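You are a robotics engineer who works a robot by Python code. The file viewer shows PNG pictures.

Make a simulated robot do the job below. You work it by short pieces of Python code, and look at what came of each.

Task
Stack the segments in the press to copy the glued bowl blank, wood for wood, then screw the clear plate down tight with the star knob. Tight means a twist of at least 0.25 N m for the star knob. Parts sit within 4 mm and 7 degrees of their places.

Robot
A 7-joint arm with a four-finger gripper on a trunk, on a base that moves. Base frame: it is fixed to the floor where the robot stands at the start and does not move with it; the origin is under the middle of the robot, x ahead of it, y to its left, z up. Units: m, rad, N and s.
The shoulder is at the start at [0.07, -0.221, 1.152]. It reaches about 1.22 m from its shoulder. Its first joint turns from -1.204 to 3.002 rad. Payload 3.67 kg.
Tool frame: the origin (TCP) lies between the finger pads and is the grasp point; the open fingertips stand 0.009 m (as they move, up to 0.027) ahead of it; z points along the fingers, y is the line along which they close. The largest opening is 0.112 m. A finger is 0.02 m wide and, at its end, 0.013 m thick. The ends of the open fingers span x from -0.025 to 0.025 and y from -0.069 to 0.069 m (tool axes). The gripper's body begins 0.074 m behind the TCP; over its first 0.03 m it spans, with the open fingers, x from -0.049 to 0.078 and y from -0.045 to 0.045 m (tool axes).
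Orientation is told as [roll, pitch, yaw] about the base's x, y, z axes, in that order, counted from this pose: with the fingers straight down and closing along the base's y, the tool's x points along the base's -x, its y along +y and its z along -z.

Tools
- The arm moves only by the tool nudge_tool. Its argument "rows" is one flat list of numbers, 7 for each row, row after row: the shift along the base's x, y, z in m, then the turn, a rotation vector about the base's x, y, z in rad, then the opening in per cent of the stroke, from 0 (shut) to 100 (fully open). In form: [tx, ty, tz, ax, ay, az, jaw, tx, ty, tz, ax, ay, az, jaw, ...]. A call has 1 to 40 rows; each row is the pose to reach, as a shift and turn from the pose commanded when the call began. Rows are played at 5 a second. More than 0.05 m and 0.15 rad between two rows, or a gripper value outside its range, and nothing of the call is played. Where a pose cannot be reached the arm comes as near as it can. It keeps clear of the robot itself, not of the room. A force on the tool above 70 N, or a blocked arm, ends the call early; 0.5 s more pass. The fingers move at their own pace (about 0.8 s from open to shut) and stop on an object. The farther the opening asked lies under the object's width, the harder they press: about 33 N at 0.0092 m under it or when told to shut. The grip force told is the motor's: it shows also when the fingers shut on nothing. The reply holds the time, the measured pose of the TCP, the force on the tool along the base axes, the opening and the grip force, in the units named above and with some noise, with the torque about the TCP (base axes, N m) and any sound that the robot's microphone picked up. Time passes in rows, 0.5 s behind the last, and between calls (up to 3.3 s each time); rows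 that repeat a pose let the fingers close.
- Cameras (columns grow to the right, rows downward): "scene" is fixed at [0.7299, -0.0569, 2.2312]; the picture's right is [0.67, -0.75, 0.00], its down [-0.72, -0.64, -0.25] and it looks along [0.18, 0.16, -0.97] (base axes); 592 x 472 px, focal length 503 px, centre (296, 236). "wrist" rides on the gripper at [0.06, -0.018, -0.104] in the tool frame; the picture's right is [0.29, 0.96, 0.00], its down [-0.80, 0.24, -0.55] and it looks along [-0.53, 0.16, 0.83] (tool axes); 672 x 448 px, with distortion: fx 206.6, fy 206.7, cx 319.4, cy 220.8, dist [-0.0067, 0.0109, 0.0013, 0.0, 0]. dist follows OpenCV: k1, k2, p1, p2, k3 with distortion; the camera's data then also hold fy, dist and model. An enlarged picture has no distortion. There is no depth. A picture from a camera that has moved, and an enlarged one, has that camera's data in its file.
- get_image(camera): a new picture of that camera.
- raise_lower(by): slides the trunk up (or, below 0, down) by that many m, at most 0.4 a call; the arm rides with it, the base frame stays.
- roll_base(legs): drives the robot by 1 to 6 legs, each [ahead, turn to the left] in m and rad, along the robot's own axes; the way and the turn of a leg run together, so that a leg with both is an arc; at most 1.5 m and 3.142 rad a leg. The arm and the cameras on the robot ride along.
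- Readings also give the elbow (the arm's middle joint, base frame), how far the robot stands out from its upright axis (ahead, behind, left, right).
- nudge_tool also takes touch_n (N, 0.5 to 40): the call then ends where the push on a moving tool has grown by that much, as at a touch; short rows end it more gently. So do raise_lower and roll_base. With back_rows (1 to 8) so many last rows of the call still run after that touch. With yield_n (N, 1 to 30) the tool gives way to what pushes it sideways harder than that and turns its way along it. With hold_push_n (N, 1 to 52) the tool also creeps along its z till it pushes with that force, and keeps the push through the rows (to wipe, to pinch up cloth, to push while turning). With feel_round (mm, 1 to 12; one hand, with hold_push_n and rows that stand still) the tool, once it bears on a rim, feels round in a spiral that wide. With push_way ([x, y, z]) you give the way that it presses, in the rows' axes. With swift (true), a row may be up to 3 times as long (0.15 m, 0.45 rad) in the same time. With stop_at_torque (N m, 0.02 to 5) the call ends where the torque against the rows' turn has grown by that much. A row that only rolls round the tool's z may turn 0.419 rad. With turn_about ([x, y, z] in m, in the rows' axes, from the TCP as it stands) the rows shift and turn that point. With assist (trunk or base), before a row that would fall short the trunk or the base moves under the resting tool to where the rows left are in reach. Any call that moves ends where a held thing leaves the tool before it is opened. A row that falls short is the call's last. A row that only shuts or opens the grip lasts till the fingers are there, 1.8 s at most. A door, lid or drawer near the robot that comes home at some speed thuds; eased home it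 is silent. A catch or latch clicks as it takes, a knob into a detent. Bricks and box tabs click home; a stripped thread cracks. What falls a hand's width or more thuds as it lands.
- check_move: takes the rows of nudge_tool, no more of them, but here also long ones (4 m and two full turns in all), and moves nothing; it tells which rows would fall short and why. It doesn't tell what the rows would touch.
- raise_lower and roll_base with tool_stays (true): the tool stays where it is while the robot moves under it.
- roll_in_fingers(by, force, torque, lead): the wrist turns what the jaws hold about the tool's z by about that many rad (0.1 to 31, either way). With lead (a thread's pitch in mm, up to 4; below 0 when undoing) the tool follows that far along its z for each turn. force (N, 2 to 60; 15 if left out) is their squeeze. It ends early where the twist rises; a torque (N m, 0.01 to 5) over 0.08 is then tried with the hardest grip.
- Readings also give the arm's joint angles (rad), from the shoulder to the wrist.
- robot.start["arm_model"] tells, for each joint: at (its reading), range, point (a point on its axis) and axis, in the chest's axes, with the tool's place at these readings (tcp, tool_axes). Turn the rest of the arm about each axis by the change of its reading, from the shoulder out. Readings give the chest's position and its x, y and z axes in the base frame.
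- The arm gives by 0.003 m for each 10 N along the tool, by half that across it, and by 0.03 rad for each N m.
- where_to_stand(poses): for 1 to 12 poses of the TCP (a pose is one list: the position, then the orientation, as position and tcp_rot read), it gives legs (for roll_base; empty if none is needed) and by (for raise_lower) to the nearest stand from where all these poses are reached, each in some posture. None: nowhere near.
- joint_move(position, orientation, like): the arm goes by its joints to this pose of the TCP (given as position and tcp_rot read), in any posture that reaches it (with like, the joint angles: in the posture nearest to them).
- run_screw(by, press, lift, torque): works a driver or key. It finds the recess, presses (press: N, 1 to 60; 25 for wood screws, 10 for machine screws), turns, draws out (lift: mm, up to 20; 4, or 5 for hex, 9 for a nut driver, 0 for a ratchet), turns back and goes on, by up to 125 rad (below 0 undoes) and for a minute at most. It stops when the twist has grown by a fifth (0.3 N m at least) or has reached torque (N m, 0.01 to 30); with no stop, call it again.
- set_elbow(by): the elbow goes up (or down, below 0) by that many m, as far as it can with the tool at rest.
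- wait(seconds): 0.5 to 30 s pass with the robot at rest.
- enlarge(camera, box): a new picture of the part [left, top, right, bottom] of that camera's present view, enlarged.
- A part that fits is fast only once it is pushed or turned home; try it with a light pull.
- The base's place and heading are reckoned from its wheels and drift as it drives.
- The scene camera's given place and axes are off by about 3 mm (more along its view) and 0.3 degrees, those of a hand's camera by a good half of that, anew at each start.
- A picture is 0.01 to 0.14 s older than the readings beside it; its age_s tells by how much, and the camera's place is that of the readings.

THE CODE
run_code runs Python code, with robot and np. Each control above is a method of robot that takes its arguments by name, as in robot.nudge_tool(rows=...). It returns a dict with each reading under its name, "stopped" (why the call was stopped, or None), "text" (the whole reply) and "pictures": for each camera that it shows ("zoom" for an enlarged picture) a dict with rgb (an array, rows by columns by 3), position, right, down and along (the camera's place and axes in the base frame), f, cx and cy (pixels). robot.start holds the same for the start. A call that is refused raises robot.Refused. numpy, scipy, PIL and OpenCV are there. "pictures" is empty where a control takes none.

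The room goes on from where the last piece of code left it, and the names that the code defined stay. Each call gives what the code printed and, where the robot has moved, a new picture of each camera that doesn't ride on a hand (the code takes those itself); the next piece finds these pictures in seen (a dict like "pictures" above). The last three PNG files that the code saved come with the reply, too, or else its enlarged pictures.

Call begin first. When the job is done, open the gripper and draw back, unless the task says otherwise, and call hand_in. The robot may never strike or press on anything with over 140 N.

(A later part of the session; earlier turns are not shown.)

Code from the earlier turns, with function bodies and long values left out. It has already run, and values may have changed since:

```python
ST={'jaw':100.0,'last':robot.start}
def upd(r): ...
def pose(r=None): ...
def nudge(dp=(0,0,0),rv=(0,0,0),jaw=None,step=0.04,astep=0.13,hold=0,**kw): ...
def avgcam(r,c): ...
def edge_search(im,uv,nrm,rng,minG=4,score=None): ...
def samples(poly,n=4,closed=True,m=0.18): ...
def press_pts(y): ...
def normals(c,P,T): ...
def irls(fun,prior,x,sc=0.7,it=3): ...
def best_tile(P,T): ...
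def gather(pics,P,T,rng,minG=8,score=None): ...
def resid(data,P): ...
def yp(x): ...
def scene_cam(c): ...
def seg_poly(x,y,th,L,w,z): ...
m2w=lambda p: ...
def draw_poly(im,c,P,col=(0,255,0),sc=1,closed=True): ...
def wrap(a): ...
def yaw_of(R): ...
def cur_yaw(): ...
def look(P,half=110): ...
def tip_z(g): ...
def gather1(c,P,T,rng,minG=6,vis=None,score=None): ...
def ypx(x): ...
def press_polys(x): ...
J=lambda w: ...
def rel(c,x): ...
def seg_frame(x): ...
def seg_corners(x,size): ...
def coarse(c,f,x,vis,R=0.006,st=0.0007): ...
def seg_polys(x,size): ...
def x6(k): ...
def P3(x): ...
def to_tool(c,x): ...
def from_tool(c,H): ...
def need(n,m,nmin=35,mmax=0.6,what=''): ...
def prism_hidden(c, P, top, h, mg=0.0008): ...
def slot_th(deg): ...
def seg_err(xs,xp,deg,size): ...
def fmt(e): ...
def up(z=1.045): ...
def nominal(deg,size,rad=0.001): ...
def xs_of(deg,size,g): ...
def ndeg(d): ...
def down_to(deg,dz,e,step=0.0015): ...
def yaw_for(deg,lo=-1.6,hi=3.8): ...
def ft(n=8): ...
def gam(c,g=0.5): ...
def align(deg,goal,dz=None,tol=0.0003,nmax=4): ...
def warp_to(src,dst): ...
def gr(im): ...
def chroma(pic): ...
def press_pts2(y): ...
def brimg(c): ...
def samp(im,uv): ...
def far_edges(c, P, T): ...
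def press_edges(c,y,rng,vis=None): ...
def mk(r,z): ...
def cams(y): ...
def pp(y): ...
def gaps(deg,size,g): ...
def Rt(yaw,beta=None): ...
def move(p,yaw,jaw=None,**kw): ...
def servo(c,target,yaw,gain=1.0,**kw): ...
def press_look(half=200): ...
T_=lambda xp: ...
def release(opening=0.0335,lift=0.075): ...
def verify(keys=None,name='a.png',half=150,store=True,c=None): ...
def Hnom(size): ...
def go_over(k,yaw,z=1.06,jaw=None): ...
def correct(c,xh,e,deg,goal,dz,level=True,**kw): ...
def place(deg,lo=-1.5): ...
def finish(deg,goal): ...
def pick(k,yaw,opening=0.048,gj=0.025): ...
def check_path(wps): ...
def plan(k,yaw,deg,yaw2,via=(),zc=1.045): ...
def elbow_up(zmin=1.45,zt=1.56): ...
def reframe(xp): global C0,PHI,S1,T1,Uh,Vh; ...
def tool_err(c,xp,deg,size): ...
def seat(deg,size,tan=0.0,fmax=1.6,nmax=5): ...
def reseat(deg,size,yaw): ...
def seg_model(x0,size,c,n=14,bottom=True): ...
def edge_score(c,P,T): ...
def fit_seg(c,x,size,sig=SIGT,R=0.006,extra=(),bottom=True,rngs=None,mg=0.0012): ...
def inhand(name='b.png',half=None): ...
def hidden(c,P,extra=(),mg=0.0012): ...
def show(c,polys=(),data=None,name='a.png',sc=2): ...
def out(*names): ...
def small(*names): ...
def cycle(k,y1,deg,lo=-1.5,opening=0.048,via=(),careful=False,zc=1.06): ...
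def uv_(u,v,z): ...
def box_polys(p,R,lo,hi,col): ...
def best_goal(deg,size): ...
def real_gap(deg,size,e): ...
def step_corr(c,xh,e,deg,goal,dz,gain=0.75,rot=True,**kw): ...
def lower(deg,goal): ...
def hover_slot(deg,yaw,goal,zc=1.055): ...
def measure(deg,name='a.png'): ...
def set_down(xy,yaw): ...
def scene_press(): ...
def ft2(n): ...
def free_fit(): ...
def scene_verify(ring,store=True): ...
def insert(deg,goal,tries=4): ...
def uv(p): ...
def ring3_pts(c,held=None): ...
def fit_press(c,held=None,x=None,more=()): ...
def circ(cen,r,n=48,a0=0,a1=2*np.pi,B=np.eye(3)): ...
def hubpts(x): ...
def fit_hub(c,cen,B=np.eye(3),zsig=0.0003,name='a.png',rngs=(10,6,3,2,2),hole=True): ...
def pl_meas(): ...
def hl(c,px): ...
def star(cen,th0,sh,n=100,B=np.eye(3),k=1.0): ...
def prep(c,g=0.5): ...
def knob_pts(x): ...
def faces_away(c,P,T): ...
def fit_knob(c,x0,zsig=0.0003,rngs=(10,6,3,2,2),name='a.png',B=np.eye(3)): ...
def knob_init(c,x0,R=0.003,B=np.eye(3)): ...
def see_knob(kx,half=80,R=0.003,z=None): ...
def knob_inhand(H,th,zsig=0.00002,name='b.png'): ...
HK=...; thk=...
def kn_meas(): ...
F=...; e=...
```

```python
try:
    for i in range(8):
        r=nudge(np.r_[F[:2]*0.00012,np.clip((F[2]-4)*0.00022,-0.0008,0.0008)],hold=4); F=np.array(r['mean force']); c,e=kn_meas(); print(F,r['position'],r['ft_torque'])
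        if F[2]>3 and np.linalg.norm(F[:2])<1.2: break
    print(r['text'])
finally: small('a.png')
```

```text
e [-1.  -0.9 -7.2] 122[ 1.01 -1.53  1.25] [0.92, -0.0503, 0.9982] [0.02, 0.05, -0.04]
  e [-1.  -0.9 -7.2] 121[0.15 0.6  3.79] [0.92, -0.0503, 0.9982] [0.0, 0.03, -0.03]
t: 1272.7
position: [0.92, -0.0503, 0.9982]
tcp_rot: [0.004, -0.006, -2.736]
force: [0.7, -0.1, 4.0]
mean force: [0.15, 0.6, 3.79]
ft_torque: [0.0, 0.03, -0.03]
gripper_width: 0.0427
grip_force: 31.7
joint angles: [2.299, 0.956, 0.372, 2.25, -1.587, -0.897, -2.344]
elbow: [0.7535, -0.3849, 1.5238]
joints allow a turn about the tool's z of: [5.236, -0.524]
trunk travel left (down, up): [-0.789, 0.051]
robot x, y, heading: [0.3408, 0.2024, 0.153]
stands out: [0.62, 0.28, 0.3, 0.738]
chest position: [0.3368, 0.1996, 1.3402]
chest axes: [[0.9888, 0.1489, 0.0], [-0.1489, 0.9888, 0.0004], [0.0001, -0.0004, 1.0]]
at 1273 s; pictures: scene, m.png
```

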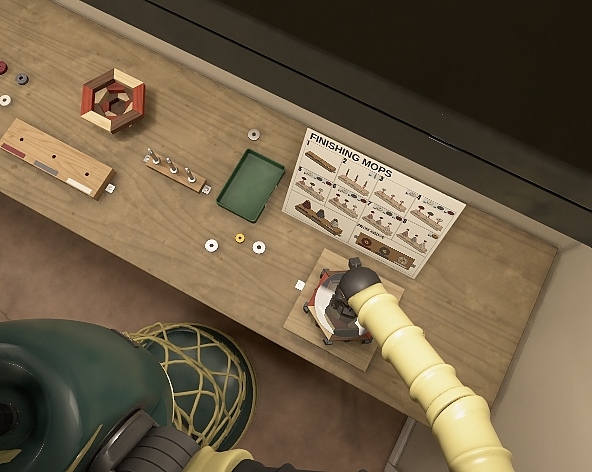

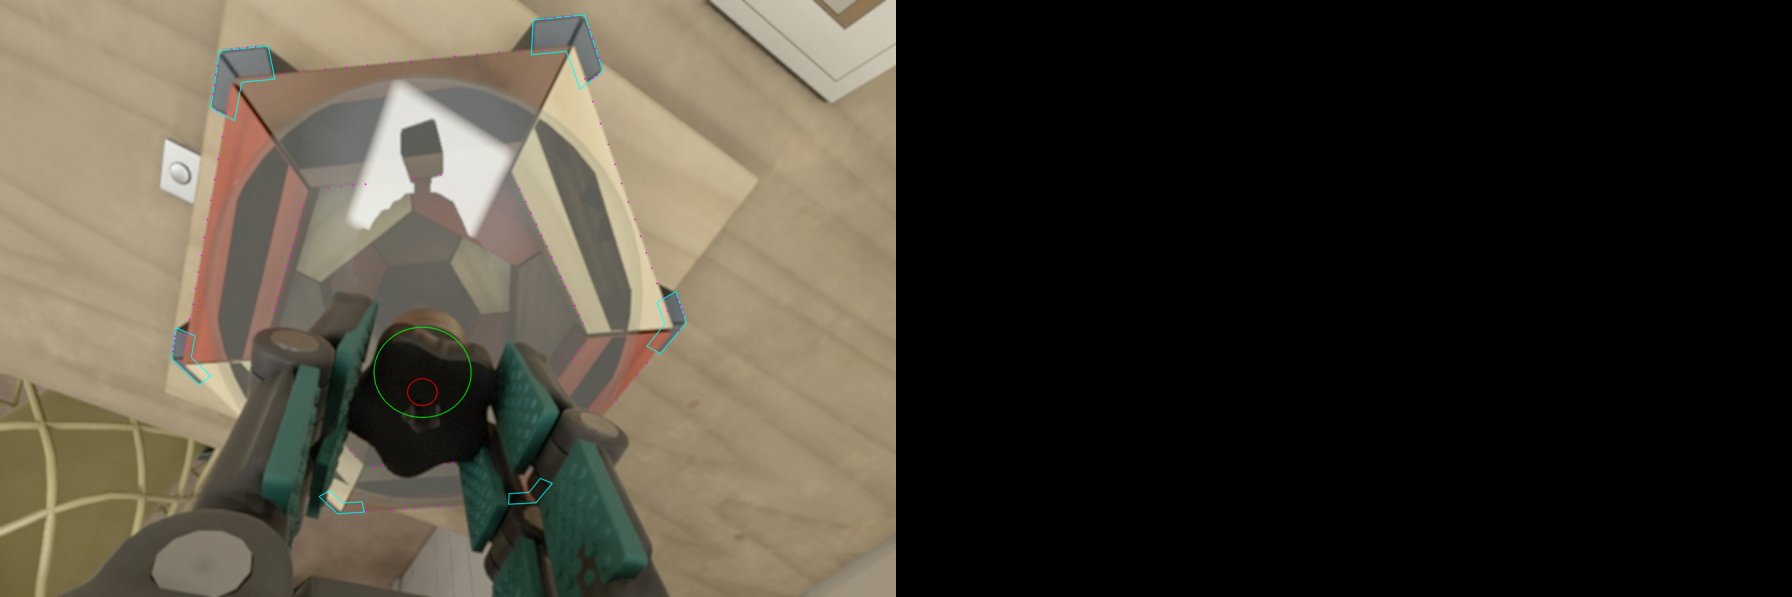

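```python
def turn(da,F,fz=4.0,lead=0.0015,tq=0.15,astep=0.15,hold=4):
    dp=np.r_[np.clip(F[:2]*0.00012,-0.0008,0.0008),np.clip((F[2]-fz)*0.0002,-0.0008,0.0008)-lead*da/(2*np.pi)]
    r=nudge(dp,[0,0,-da],astep=astep,hold=hold,stop_at_torque=tq); cur_yaw()
    F=np.array(r.get('mean force',r['force'])); print('yaw %.2f'%ST['yaw'],'p',r['position'],'F',F,'T',r['ft_torque'],'w',r['gripper_width'],'j7',r['joint angles'][6],r['stopped'] or '', r.get('sound',''))
    return r,F
try:
    for i in range(8):
        r,F=turn(0.6,F)
        if r['stopped'] or np.linalg.norm(F[:2])>12: break
    c,e=kn_meas(); print(); print(knob_inhand(HK,thk)); print(r['text'])
finally: small('a.png','b.png')
```

```text
yaw 2.95 p [0.92, -0.0502, 0.998] F [0.33 1.49 4.28] T [-0.04, 0.0, 0.05] w 0.0427 j7 -1.754  
yaw 2.35 p [0.9201, -0.0501, 0.9979] F [0.99 1.84 4.09] T [-0.03, -0.03, 0.07] w 0.0427 j7 -1.155  
yaw 1.75 p [0.9202, -0.0501, 0.9978] F [0.68 1.71 4.2 ] T [-0.03, 0.04, 0.04] w 0.0427 j7 -0.553  
yaw 1.15 p [0.9205, -0.0493, 0.9978] F [ 2.14 -0.7   4.52] T [-0.01, -0.04, 0.05] w 0.0427 j7 0.049  
yaw 0.55 p [0.9206, -0.0495, 0.9977] F [-1.67 -1.73  4.43] T [0.04, 0.0, 0.03] w 0.0427 j7 0.653  
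yaw -0.05 p [0.9206, -0.0496, 0.9975] F [ 2.14 -1.38  4.47] T [0.03, -0.02, 0.0] w 0.0427 j7 1.262  
yaw -0.65 p [0.9206, -0.0498, 0.9974] F [-2.85 -0.4   1.17] T [0.02, 0.0, 0.02] w 0.0427 j7 1.861  
yaw -1.26 p [0.9208, -0.0497, 0.9957] F [-2.35 -1.06  4.07] T [-0.03, -0.01, 0.03] w 0.0427 j7 2.461  
  e [ 0.8 -1.  -8.3] 120
knob in tool [-1.6  0.1 12.6] -0.2 61 0.56
(array([-0.0016,  0.0001,  0.0126]), np.float64(-0.003607416027110677))
t: 1286.3
position: [0.9208, -0.0497, 0.9957]
tcp_rot: [0.001, -0.005, -1.259]
force: [-1.7, -1.1, 4.4]
mean force: [-2.35, -1.06, 4.07]
ft_torque: [-0.03, -0.01, 0.03]
gripper_width: 0.0427
grip_force: 31.5
joint angles: [2.257, 1.011, 0.438, 2.251, -1.62, -0.956, 2.461]
elbow: [0.7441, -0.4016, 1.4943]
joints allow a turn about the tool's z of: [0.524, -5.411]
trunk travel left (down, up): [-0.789, 0.051]
robot x, y, heading: [0.3408, 0.2024, 0.153]
stands out: [0.604, 0.28, 0.3, 0.752]
chest position: [0.337, 0.1997, 1.3402]
chest axes: [[0.9889, 0.1488, 0.0002], [-0.1488, 0.9889, 0.0005], [-0.0001, -0.0005, 1.0]]
at 1286 s; pictures: scene, m.png
```

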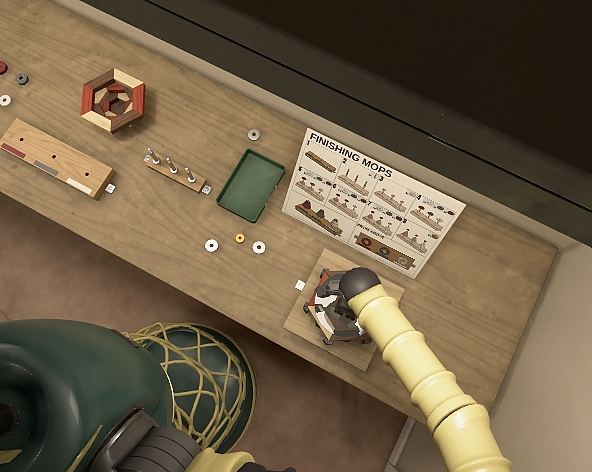

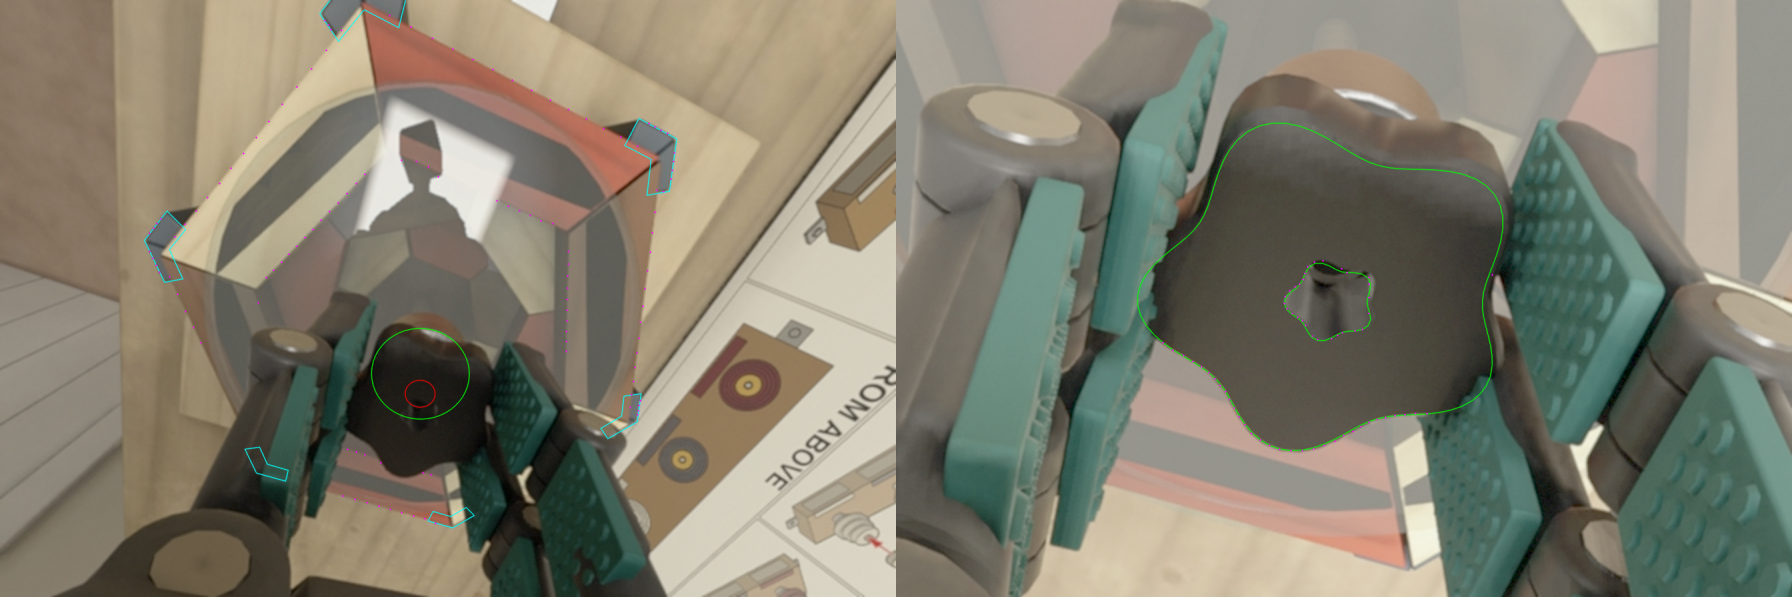

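```python
def regrip(F,back=np.radians(288),gj=0.033):
    r=nudge(np.r_[F[:2]*0.00012,(F[2])*0.0003],hold=2)
    r=nudge(jaw=J(0.062),hold=3); p0,_=pose()
    for i in range(2): r=nudge([0,0,0],[0,0,back/2],astep=0.14,hold=1 if i==0 else 3); ST['yaw']+=back/2; cur_yaw()
    p,R=pose(); c=look(p+R@HK,90); x0=np.r_[c['tp']+c['tR']@HK,cur_yaw()]
    r=nudge(jaw=J(0.046),hold=2); r=nudge(jaw=J(gj),hold=4); F=np.array(r['mean force']); print('regrip yaw %.2f'%ST['yaw'],r['position'],r['tcp_rot'][:2],F,r['gripper_width'],r['grip_force'],r['joint angles'][6])
    r=nudge(np.r_[np.clip(F[:2]*0.00012,-0.001,0.001),0],hold=3); return np.array(r['mean force'])
def stroke(F,total=np.radians(288),n=6):
    for i in range(n):
        r,F=turn(total/n,F,fz=2.5,tq=0.12,hold=3)
        if r['stopped'] or np.linalg.norm(F[:2])>12 or r['ft_torque'][2]>0.14: return r,F,True
    return r,F,False
try:
    F=regrip(F); r,F,done=stroke(F); c,e=kn_meas(); print(); print(knob_inhand(HK,thk))
finally: small('a.png','b.png')
```

```text
regrip yaw 3.77 [0.9204, -0.0493, 0.9977] [0.001, -0.001] [-0.56  1.15  0.78] 0.0425 26.7 -2.562
yaw 2.93 p [0.9204, -0.0493, 0.9976] F [ 2.06 -0.97  1.39] T [-0.05, -0.06, -0.02] w 0.0425 j7 -1.724  
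yaw 2.09 p [0.9211, -0.0504, 0.9963] F [-2.59  0.26  1.26] T [-0.03, 0.03, 0.06] w 0.0425 j7 -0.897  
yaw 1.26 p [0.9209, -0.0505, 0.9961] F [-1.1   1.24  3.54] T [-0.03, 0.01, 0.0] w 0.0425 j7 -0.065  
yaw 0.42 p [0.9208, -0.0505, 0.9959] F [ 1.52 -0.83  1.31] T [-0.01, -0.02, -0.01] w 0.0425 j7 0.775  
yaw -0.42 p [0.9207, -0.0498, 0.9953] F [-0.83  1.75  0.61] T [-0.01, -0.02, 0.0] w 0.0425 j7 1.621  
yaw -1.26 p [0.9207, -0.0496, 0.995] F [-1.4   1.11  3.6 ] T [-0.01, -0.04, 0.04] w 0.0425 j7 2.468  
  e [ 0.7 -0.5 -9.7] 120
knob in tool [-2.1  0.1 12.6] -0.3 65 0.63
(array([-0.0021,  0.0001,  0.0126]), np.float64(-0.004624335364178833))
at 1311 s; pictures: scene, m.png
```

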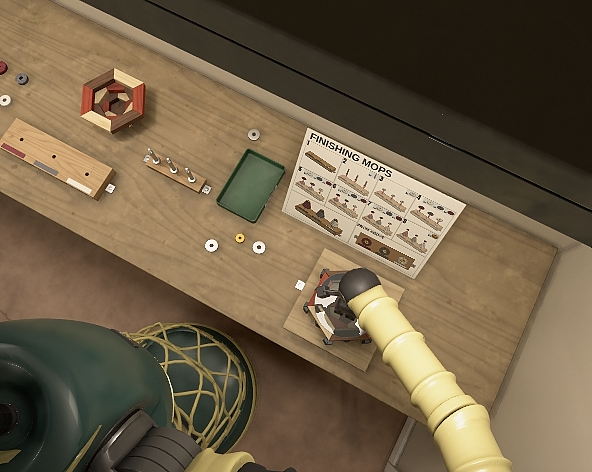

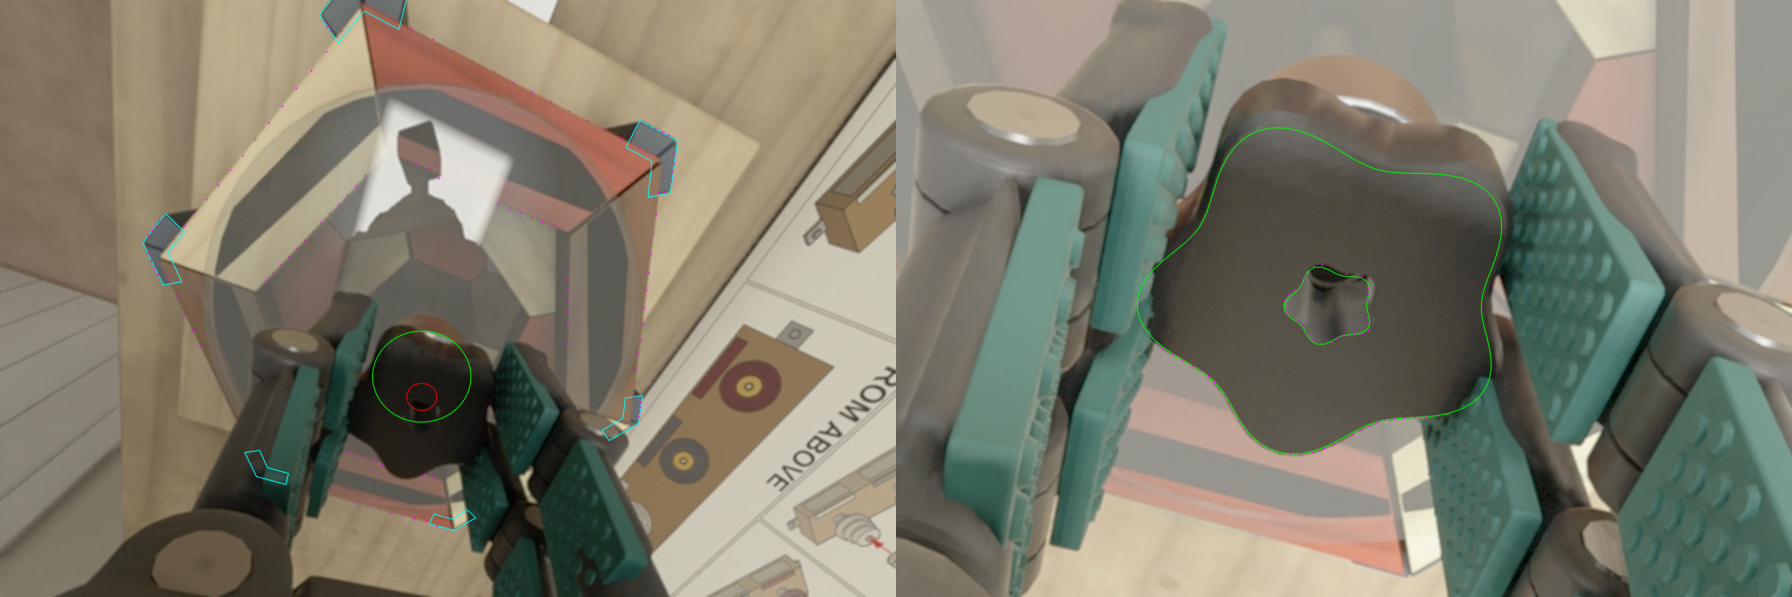

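```python
try:
    for s in range(3):
        F=regrip(F); r,F,done=stroke(F); c,e=kn_meas(); print(); knob_inhand(HK,thk)
        if done: break
    print(done,r['text'])
finally: small('a.png','b.png')
```

```text
regrip yaw 3.77 [0.9207, -0.05, 0.9961] [0.005, -0.001] [ 0.88 -1.25  0.64] 0.0428 27.2 -2.559
yaw 2.93 p [0.9207, -0.0498, 0.9959] F [-1.1   2.16  0.67] T [-0.02, -0.01, 0.01] w 0.0423 j7 -1.721  
yaw 2.10 p [0.9209, -0.0496, 0.9957] F [-0.31  2.58  0.64] T [-0.01, 0.01, 0.02] w 0.0423 j7 -0.894  
yaw 1.25 p [0.9221, -0.0497, 0.9951] F [ 1.5  -0.23  4.13] T [0.0, -0.01, 0.02] w 0.0423 j7 -0.056  
yaw 0.42 p [0.9222, -0.0499, 0.9949] F [ 0.89 -1.04  3.27] T [-0.02, 0.03, 0.05] w 0.0423 j7 0.784  
yaw -0.42 p [0.9221, -0.0502, 0.9947] F [ 1.8  -1.37  1.44] T [-0.05, 0.0, -0.02] w 0.0423 j7 1.627  
yaw -1.26 p [0.921, -0.0492, 0.9929] F [-2.5  -1.34  0.92] T [0.04, -0.08, 0.05] w 0.0423 j7 2.466  
  e [  0.8  -0.9 -11. ] 121
knob in tool [-1.9  0.2 12.6] -0.2 58 0.53
regrip yaw 3.77 [0.9206, -0.0491, 0.9935] [-0.002, 0.0] [ 0.74 -0.48  0.94] 0.0428 26.9 -2.564
yaw 2.94 p [0.9213, -0.0499, 0.9932] F [ 1.5  -0.71  0.92] T [-0.12, 0.03, 0.02] w 0.0428 j7 -1.737  
yaw 2.10 p [0.921, -0.0503, 0.993] F [-2.87 -0.34  1.51] T [-0.05, 0.0, 0.04] w 0.0428 j7 -0.892  
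yaw 1.26 p [0.9216, -0.0488, 0.9925] F [-3.19 -1.02  1.15] T [0.0, -0.08, 0.02] w 0.0428 j7 -0.049  
yaw 0.42 p [0.9213, -0.0485, 0.9923] F [-2.03  1.01  2.86] T [-0.07, 0.02, 0.03] w 0.0428 j7 0.787  
yaw -0.42 p [0.92, -0.0497, 0.993] F [-0.04  2.11  3.68] T [-0.21, 0.17, 0.04] w 0.0428 j7 1.628  
yaw -1.25 p [0.9203, -0.0494, 0.9928] F [-1.    2.23  1.  ] T [0.03, 0.06, -0.07] w 0.0428 j7 2.459  
  e [  0.5  -0.1 -12.9] 122
knob in tool [-3.1  0.2 12.6] -0.4 60 0.69
regrip yaw 3.77 [0.92, -0.0504, 0.993] [-0.001, -0.001] [ 0.83 -1.16  1.8 ] 0.0428 26.6 -2.559
yaw 2.93 p [0.92, -0.0502, 0.9928] F [-0.56  3.07  1.04] T [0.01, -0.02, -0.01] w 0.0428 j7 -1.724  
yaw 2.09 p [0.9202, -0.0499, 0.9926] F [-2.28  0.54  1.28] T [-0.04, -0.02, 0.02] w 0.0428 j7 -0.887  
yaw 1.26 p [0.9217, -0.0488, 0.9912] F [ 1.17 -2.26  3.48] T [0.03, 0.01, -0.02] w 0.0428 j7 -0.047  
yaw 0.42 p [0.9218, -0.049, 0.991] F [ 2.2  -0.52  1.56] T [0.0, -0.05, -0.03] w 0.0428 j7 0.791  
yaw -0.42 p [0.9218, -0.0492, 0.9908] F [ 1.8  -1.13  4.4 ] T [0.0, 0.03, 0.05] w 0.0428 j7 1.632  
yaw -1.26 p [0.9208, -0.0491, 0.9918] F [-0.48 -2.86  1.86] T [-0.01, -0.05, 0.02] w 0.0428 j7 2.47  
  e [  0.8  -1.1 -13.8] 120
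knob in tool [-1.8  0.8 12.6] -0.2 48 0.57
False t: 1386.4
position: [0.9208, -0.0491, 0.9918]
tcp_rot: [0.0, -0.005, -1.257]
force: [-0.6, -3.7, 2.6]
mean force: [-0.48, -2.86, 1.86]
ft_torque: [-0.01, -0.05, 0.02]
gripper_width: 0.0428
grip_force: 26.0
joint angles: [2.239, 1.012, 0.449, 2.248, -1.632, -0.958, 2.47]
elbow: [0.7489, -0.4016, 1.492]
joints allow a turn about the tool's z of: [0.524, -5.411]
trunk travel left (down, up): [-0.789, 0.051]
robot x, y, heading: [0.3408, 0.2024, 0.153]
stands out: [0.604, 0.28, 0.3, 0.753]
chest position: [0.3374, 0.1986, 1.3393]
chest axes: [[0.9889, 0.1488, 0.0], [-0.1488, 0.9889, 0.0008], [0.0002, -0.0008, 1.0]]
at 1386 s; pictures: scene, m.png
```

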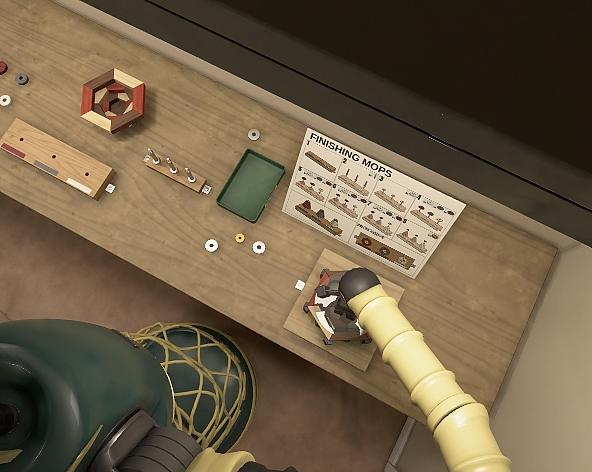

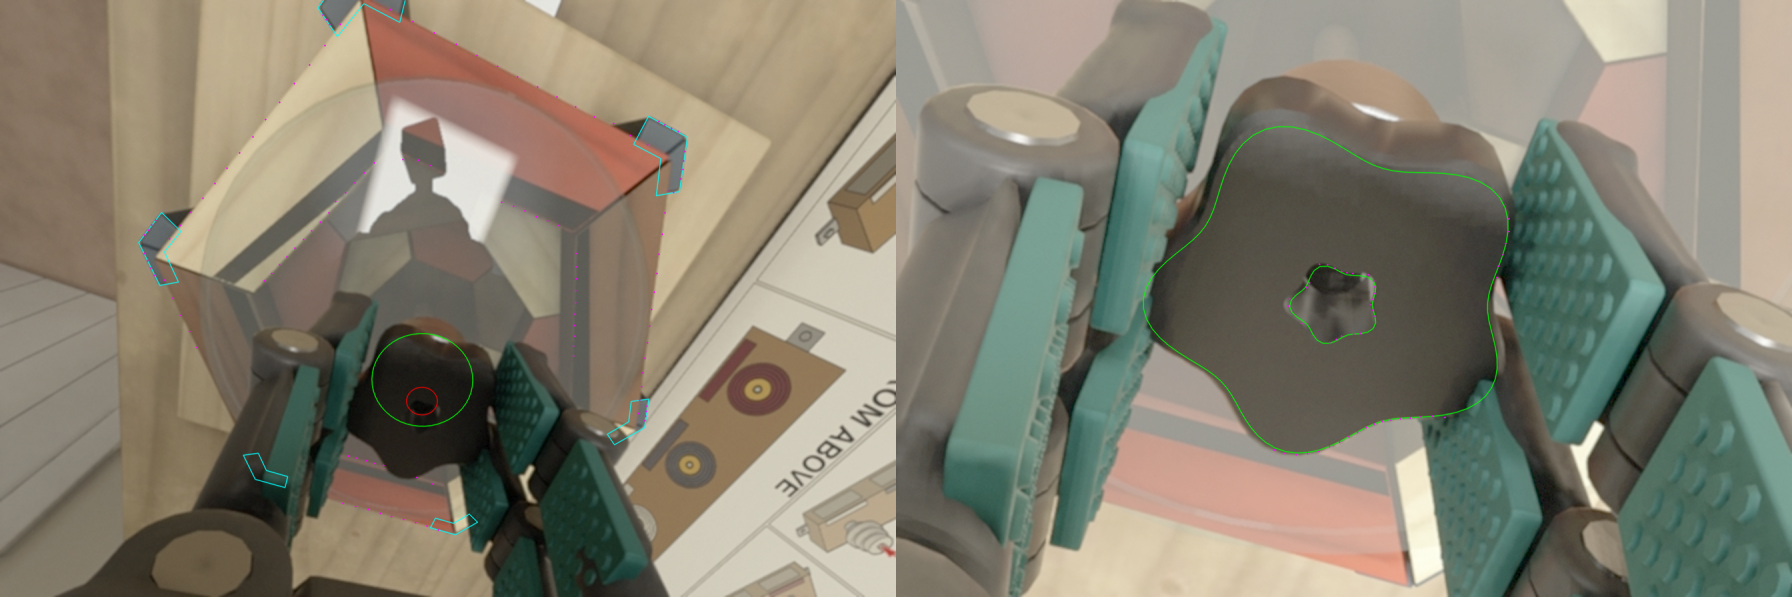

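```python
try:
    F=regrip(F,gj=0.025)
    for i in range(16):
        r,F=turn(0.3,F,fz=2.0,tq=0.15,astep=0.075,hold=3)
        if r['stopped'] or r['ft_torque'][2]>0.11 or np.linalg.norm(F[:2])>12: break
    print(r['text']); c,e=kn_meas(); print(); knob_inhand(HK,thk)
finally: small('a.png','b.png')
```

```text
regrip yaw 3.77 [0.9204, -0.049, 0.9916] [0.0, -0.005] [-0.8   1.34  0.47] 0.0423 32.5 -2.564
yaw 3.49 p [0.9204, -0.049, 0.9916] F [-2.2  1.7  0.2] T [0.03, -0.07, -0.13] w 0.0423 j7 -2.279 stopped in row 5: the torque grew by the amount asked; the commanded pose is now the measured one 
t: 1402.3
position: [0.9204, -0.049, 0.9916]
tcp_rot: [0.001, -0.004, -2.795]
force: [-2.2, 1.7, 0.2]
ft_torque: [0.03, -0.07, -0.13]
gripper_width: 0.0423
grip_force: 32.9
joint angles: [2.288, 0.946, 0.363, 2.246, -1.597, -0.878, -2.279]
elbow: [0.7593, -0.3777, 1.5226]
joints allow a turn about the tool's z of: [5.236, -0.698]
trunk travel left (down, up): [-0.789, 0.051]
robot x, y, heading: [0.3408, 0.2024, 0.153]
stands out: [0.622, 0.28, 0.3, 0.735]
chest position: [0.3367, 0.2004, 1.3409]
chest axes: [[0.9889, 0.1489, -0.0001], [-0.1489, 0.9889, 0.0004], [0.0001, -0.0003, 1.0]]
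stopped in row 5: the torque grew by the amount asked; the commanded pose is now the measured one
  e [ -1.   -0.9 -14.1] 119
knob in tool [-2.3  0.4 12.6] 0.0 60 0.44
at 1402 s; pictures: scene, m.png
```

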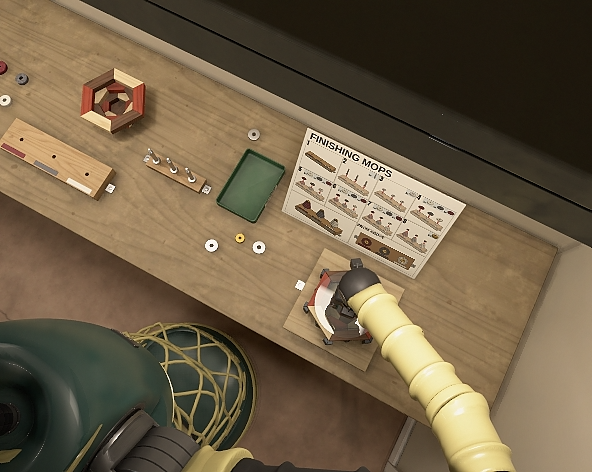

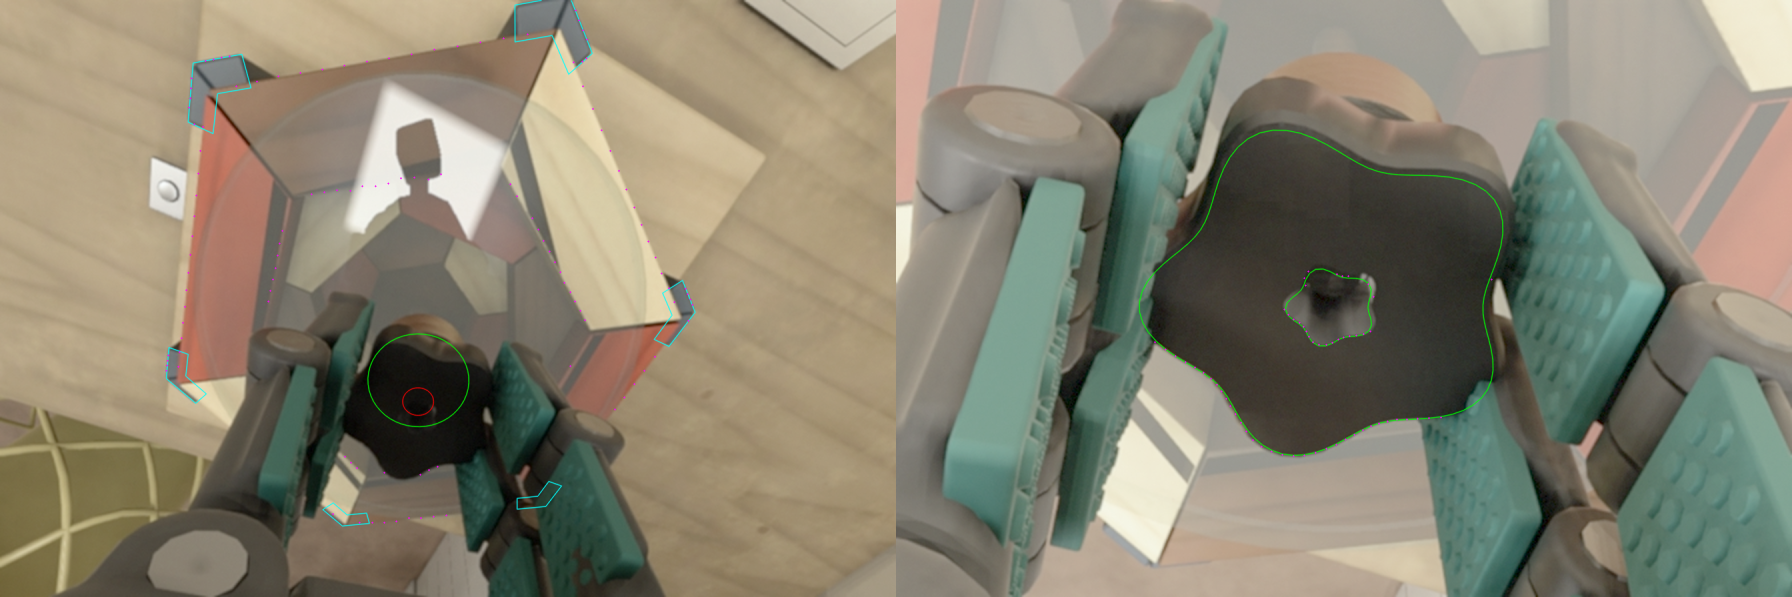

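```python
def tz(n=3):
    v=[robot.wait(seconds=0.5) for i in range(n)]; upd(v[-1]); return np.mean([q['ft_torque'][2] for q in v]),np.mean([q['mean force'] for q in v],0)
print(tz())
for i in range(30):
    r=nudge([0,0,0],[0,0,-0.01],astep=0.005,hold=2); T=r['ft_torque'][2]
    print(i,r['tcp_rot'][2],r['joint angles'][6],r['ft_torque'],r['mean force'],r['gripper_width'],[l for l in r['text'].split('\n') if 'sound' in l or 'heard' in l])
    if T>0.36:
        T,F=tz(); print('mean',T,F)
        if T>0.36: break
cur_yaw(); print(knob_inhand(HK,thk)); small('b.png')
```

```text
(np.float64(-0.06333333333333334), array([-1.1233,  2.2867,  0.88  ]))
0 -2.797 -2.276 [-0.02, 0.02, 0.11] [-1.19, 2.27, 0.92] 0.0423 []
1 -2.805 -2.271 [-0.01, 0.0, 0.11] [-1.23, 2.18, 0.92] 0.0423 []
2 -2.814 -2.258 [-0.05, -0.04, 0.12] [-1.0, 1.88, 0.54] 0.0423 []
3 -2.822 -2.251 [0.0, 0.04, 0.13] [-0.8, 2.06, 0.64] 0.0423 []
4 -2.833 -2.241 [-0.04, 0.02, 0.14] [-0.85, 2.88, 0.97] 0.0423 []
5 -2.844 -2.227 [0.04, -0.04, 0.12] [0.95, -0.01, 1.19] 0.0423 []
6 -2.852 -2.22 [-0.13, 0.07, 0.14] [-0.28, 2.0, 1.28] 0.0423 []
7 -2.864 -2.208 [0.14, -0.07, 0.04] [1.55, -0.56, 1.47] 0.0423 []
8 -2.876 -2.199 [-0.05, -0.03, 0.14] [-0.66, 2.36, 1.06] 0.0423 []
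9 -2.883 -2.189 [-0.19, 0.05, 0.17] [-0.42, 2.17, 0.99] 0.0423 []
10 -2.892 -2.18 [0.14, -0.07, 0.0] [-0.4, 2.09, 0.31] 0.0423 []
11 -2.904 -2.169 [-0.03, -0.04, 0.11] [-0.5, 2.44, 1.51] 0.0423 []
12 -2.913 -2.161 [-0.17, 0.05, 0.14] [-1.14, 2.25, 0.77] 0.0423 []
13 -2.923 -2.149 [-0.27, 0.04, 0.15] [-0.68, 2.63, -0.05] 0.0423 []
14 -2.932 -2.142 [0.13, -0.01, 0.07] [-1.31, 2.34, 0.76] 0.0423 []
15 -2.942 -2.129 [-0.03, -0.01, 0.13] [-1.04, 2.29, 0.82] 0.0423 []
16 -2.952 -2.121 [-0.04, 0.02, 0.12] [-1.26, 2.95, 0.06] 0.0423 []
17 -2.962 -2.112 [0.1, 0.02, 0.2] [-1.27, 1.99, 0.83] 0.0423 []
18 -2.975 -2.1 [-0.11, -0.03, 0.18] [-0.6, 2.1, 1.24] 0.0423 []
19 -2.981 -2.089 [-0.12, 0.09, 0.17] [1.29, -0.12, 1.36] 0.0423 []
20 -2.992 -2.082 [-0.09, -0.05, 0.13] [-0.23, 2.23, 0.94] 0.0423 []
21 -3.001 -2.07 [-0.14, 0.05, 0.18] [-0.04, 2.29, 0.58] 0.0423 []
22 -3.011 -2.061 [-0.08, -0.04, 0.14] [-0.86, 2.19, 0.4] 0.0423 []
23 -3.023 -2.051 [0.02, 0.07, 0.2] [-0.81, 2.37, 0.78] 0.0423 []
24 -3.033 -2.042 [-0.02, -0.07, 0.11] [-0.79, 2.68, 0.13] 0.0423 []
25 -3.042 -2.032 [-0.05, 0.07, 0.12] [-0.94, 2.8, 1.34] 0.0423 []
26 -3.05 -2.023 [-0.07, -0.04, 0.21] [-1.13, 2.05, 0.26] 0.0423 []
27 -3.062 -2.011 [-0.01, 0.01, 0.15] [-1.02, 2.7, -0.21] 0.0423 []
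28 -3.071 -2.002 [-0.03, -0.04, 0.14] [-0.99, 2.98, 0.13] 0.0423 []
29 -3.081 -1.993 [-0.13, 0.1, 0.12] [-1.18, 2.52, 0.8] 0.0423 []
knob in tool [-2.4  0.3 12.6] -0.1 66 0.69
(array([-0.0024,  0.0003,  0.0126]), np.float64(-0.0017613832895939652))
at 1431 s; pictures: scene, m.png
```

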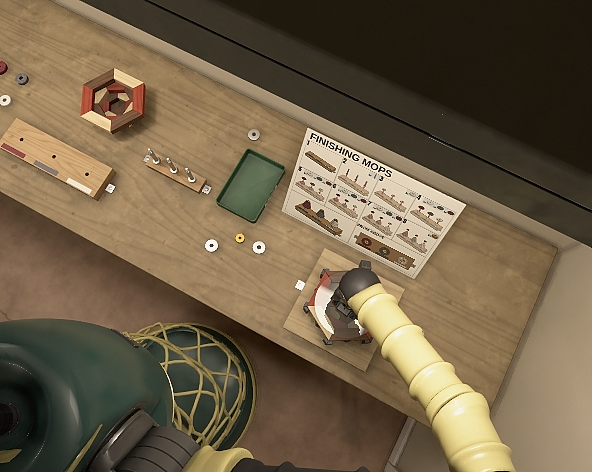

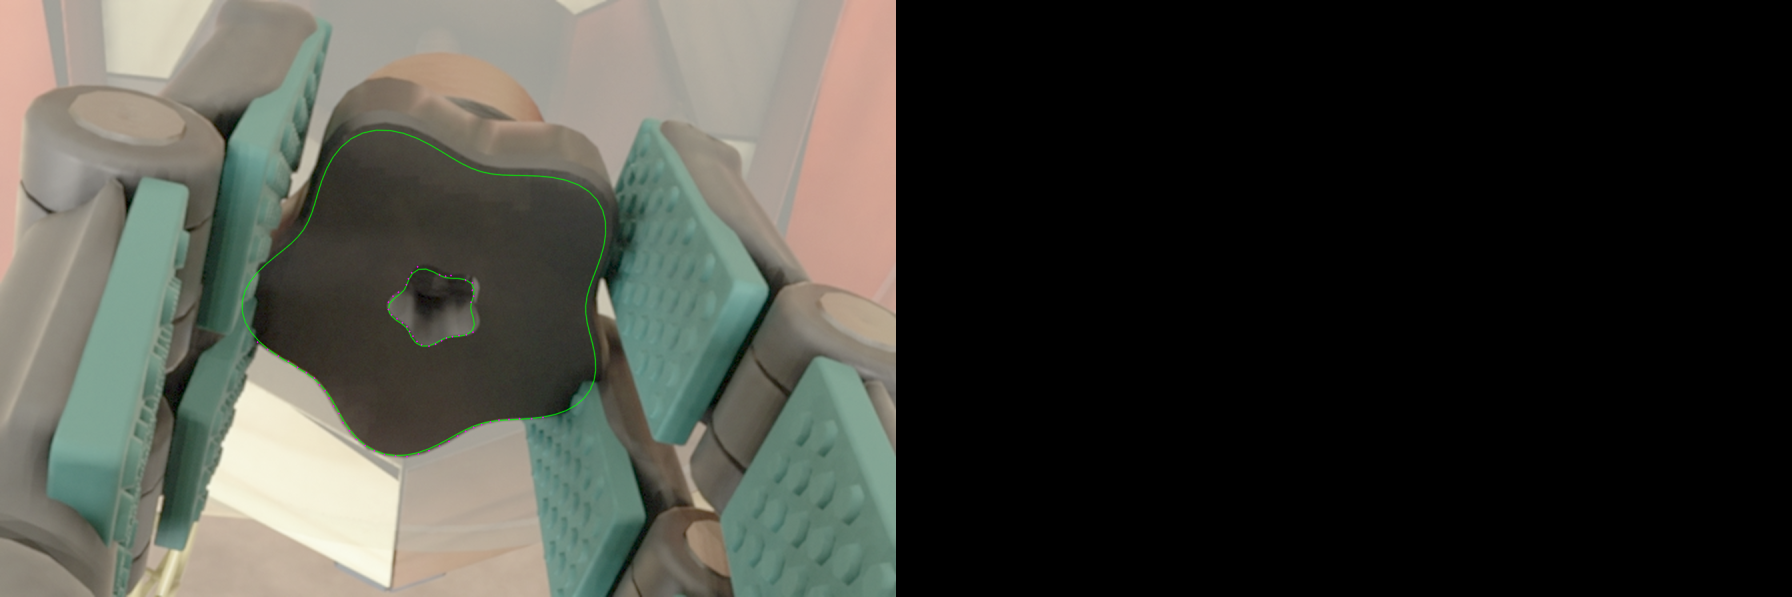

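```python
F=np.array(r['mean force']); log=[]
for i in range(20):
    r=nudge(np.r_[np.clip(F[:2]*0.00005,-0.0003,0.0003),np.clip((F[2]-1)*0.0001,-0.0003,0.0003)],[0,0,-0.06],astep=0.015,hold=2); T=r['ft_torque'][2]; F=np.array(r['mean force']); cur_yaw()
    log.append(T); print(i,round(ST['yaw'],3),r['ft_torque'],r['mean force'],r['gripper_width'],set(r)-{'pictures','text','stopped','t','position','tcp_rot','force','mean force','ft_torque','gripper_width','grip_force','joint angles','elbow',"joints allow a turn about the tool's z of",'trunk travel left (down, up)','robot x, y, heading','stands out','chest position','chest axes'} or '')
    if i%4==3:
        H_,th_=knob_inhand(HK,thk)
        if abs(th_)>0.06: break
    if T>0.38:
        T,F_=tz(); print('mean',T,F_)
        if T>0.35: break
print(knob_inhand(HK,thk)); c,e=kn_meas(); small('a.png','b.png')
```

```text
0 3.139 [0.17, -0.07, 0.03] [-1.14, 2.02, 0.96] 0.0423 
1 3.077 [0.01, 0.03, 0.11] [1.16, -0.47, 1.49] 0.0423 
2 3.021 [-0.21, 0.11, 0.23] [0.11, 1.32, 1.15] 0.0423 
3 2.96 [-0.18, 0.03, 0.22] [1.74, -0.09, 1.82] 0.0423 
knob in tool [-2.4  0.4 12.6] 0.3 58 0.68
4 2.898 [0.28, -0.11, 0.04] [0.64, 1.17, 0.98] 0.0423 
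5 2.841 [0.13, -0.04, 0.18] [-0.43, 1.68, 0.92] 0.0423 
6 2.781 [-0.37, 0.1, 0.3] [-0.88, -0.7, 0.15] 0.0423 
7 2.721 [0.25, -0.08, 0.12] [-1.63, 0.32, -0.23] 0.0423 
knob in tool [-2.4  0.4 12.6] 0.4 60 0.55
8 2.664 [-0.29, 0.05, 0.27] [1.39, -1.13, 1.82] 0.0423 
9 2.604 [0.08, -0.04, 0.17] [-0.1, 1.28, 1.35] 0.0423 
10 2.542 [0.1, -0.09, 0.27] [2.11, -1.1, 1.75] 0.0423 
11 2.483 [-0.2, 0.09, 0.32] [1.88, -1.05, 1.26] 0.0423 
knob in tool [-2.4  0.3 12.6] 0.4 60 0.59
12 2.425 [-0.03, 0.04, 0.37] [0.23, 1.7, 1.16] 0.0423 
13 2.365 [-0.04, -0.01, 0.32] [-0.85, 2.64, -0.3] 0.0423 
14 2.307 [-0.16, 0.06, 0.28] [-0.66, 2.24, 1.19] 0.0423 
15 2.249 [0.03, -0.01, 0.28] [1.27, -0.97, 1.39] 0.0423 
knob in tool [-2.4  0.4 12.6] 0.4 60 0.58
16 2.188 [-0.12, 0.05, 0.39] [-1.03, 0.43, 1.4] 0.0423 
mean 0.16333333333333336 [-2.94   -0.51    1.1533]
17 2.126 [0.17, -0.08, 0.26] [0.28, -2.19, 1.67] 0.0423 
18 2.068 [-0.03, -0.01, 0.34] [-0.2, -2.84, 1.61] 0.0423 
19 2.005 [-0.03, 0.01, 0.41] [-1.58, 1.57, -0.01] 0.0423 
knob in tool [-2.5  0.3 12.6] 0.6 59 0.54
mean 0.18999999999999997 [-1.28    2.43    0.0233]
knob in tool [-2.5  0.3 12.6] 0.6 59 0.52
(array([-0.0025,  0.0003,  0.0126]), np.float64(0.01075962608902925))
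  e [ -0.8   0.8 -14.2] 119
at 1460 s; pictures: scene, m.png
```

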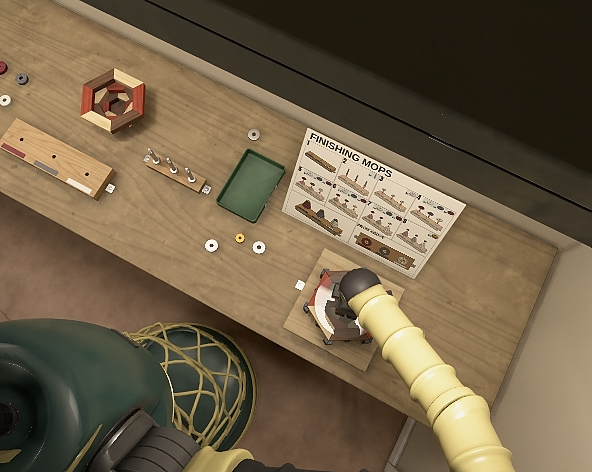

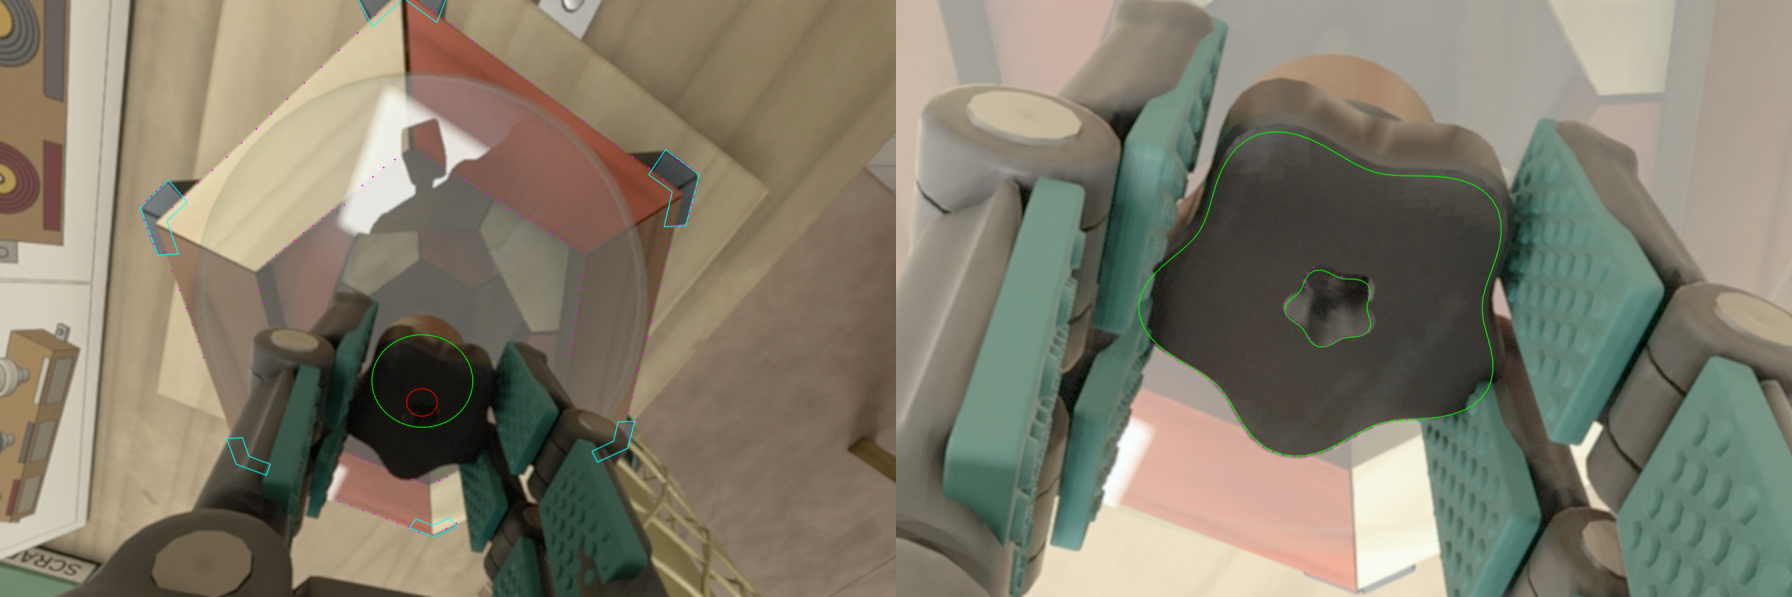

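```python
log2=[]
for i in range(10):
    r=nudge(np.r_[np.clip(F[:2]*0.00005,-0.0003,0.0003),np.clip((F[2]-1)*0.0001,-0.0003,0.0003)],[0,0,-0.055],astep=0.014,hold=2); T=r['ft_torque'][2]; F=np.array(r['mean force']); cur_yaw()
    log2.append(T); print(i,round(ST['yaw'],3),r['ft_torque'],r['mean force'],r['gripper_width'])
    if i%3==2:
        H_,th_=knob_inhand(HK,thk)
        if abs(th_)>0.06: break
    if len(log2)>=4 and np.mean(log2[-4:])>0.42: break
print(np.mean(log2[-4:])); print(r['text']); print(knob_inhand(HK,thk)); c,e=kn_meas(); small('a.png','b.png')
```

```text
0 1.949 [-0.1, -0.09, 0.43] [1.59, -1.66, 0.52] 0.0423
1 1.899 [-0.13, 0.01, 0.39] [1.78, -0.04, 0.12] 0.0423
2 1.847 [-0.13, 0.03, 0.42] [1.56, -0.99, 1.41] 0.0423
knob in tool [-2.5  0.4 12.6] 0.7 59 0.59
3 1.788 [0.01, -0.04, 0.44] [-0.48, 1.62, 1.0] 0.0423
4 1.736 [0.01, -0.03, 0.4] [-0.63, 2.37, 0.82] 0.0423
5 1.68 [0.0, -0.02, 0.4] [-2.77, 0.24, 0.04] 0.0423
knob in tool [-2.5  0.2 12.6] 0.5 58 0.6
6 1.628 [0.01, -0.04, 0.43] [-0.94, -2.58, 1.71] 0.0423
7 1.569 [-0.04, -0.03, 0.45] [1.6, -0.16, 0.04] 0.0423
8 1.514 [0.01, -0.02, 0.43] [1.89, -0.87, 1.27] 0.0423
knob in tool [-2.5  0.4 12.6] 0.9 62 0.57
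0.4275
t: 1471.5
position: [0.9206, -0.0488, 0.9913]
tcp_rot: [-0.001, -0.004, 1.514]
force: [2.7, -1.5, 1.6]
mean force: [1.89, -0.87, 1.27]
ft_torque: [0.01, -0.02, 0.43]
gripper_width: 0.0423
grip_force: 32.7
joint angles: [2.272, 0.972, 0.387, 2.248, -1.614, -0.894, -0.302]
elbow: [0.7542, -0.3862, 1.5137]
joints allow a turn about the tool's z of: [3.316, -2.618]
trunk travel left (down, up): [-0.789, 0.051]
robot x, y, heading: [0.3408, 0.2024, 0.153]
stands out: [0.604, 0.28, 0.3, 0.743]
chest position: [0.3381, 0.1989, 1.3425]
chest axes: [[0.9889, 0.1489, -0.0002], [-0.1489, 0.9889, 0.0007], [0.0003, -0.0007, 1.0]]
knob in tool [-2.5  0.4 12.6] 0.9 61 0.56
(array([-0.0025,  0.0004,  0.0126]), np.float64(0.016020121040407887))
  e [ -0.3   1.1 -14.3] 121
at 1472 s; pictures: scene, m.png
```

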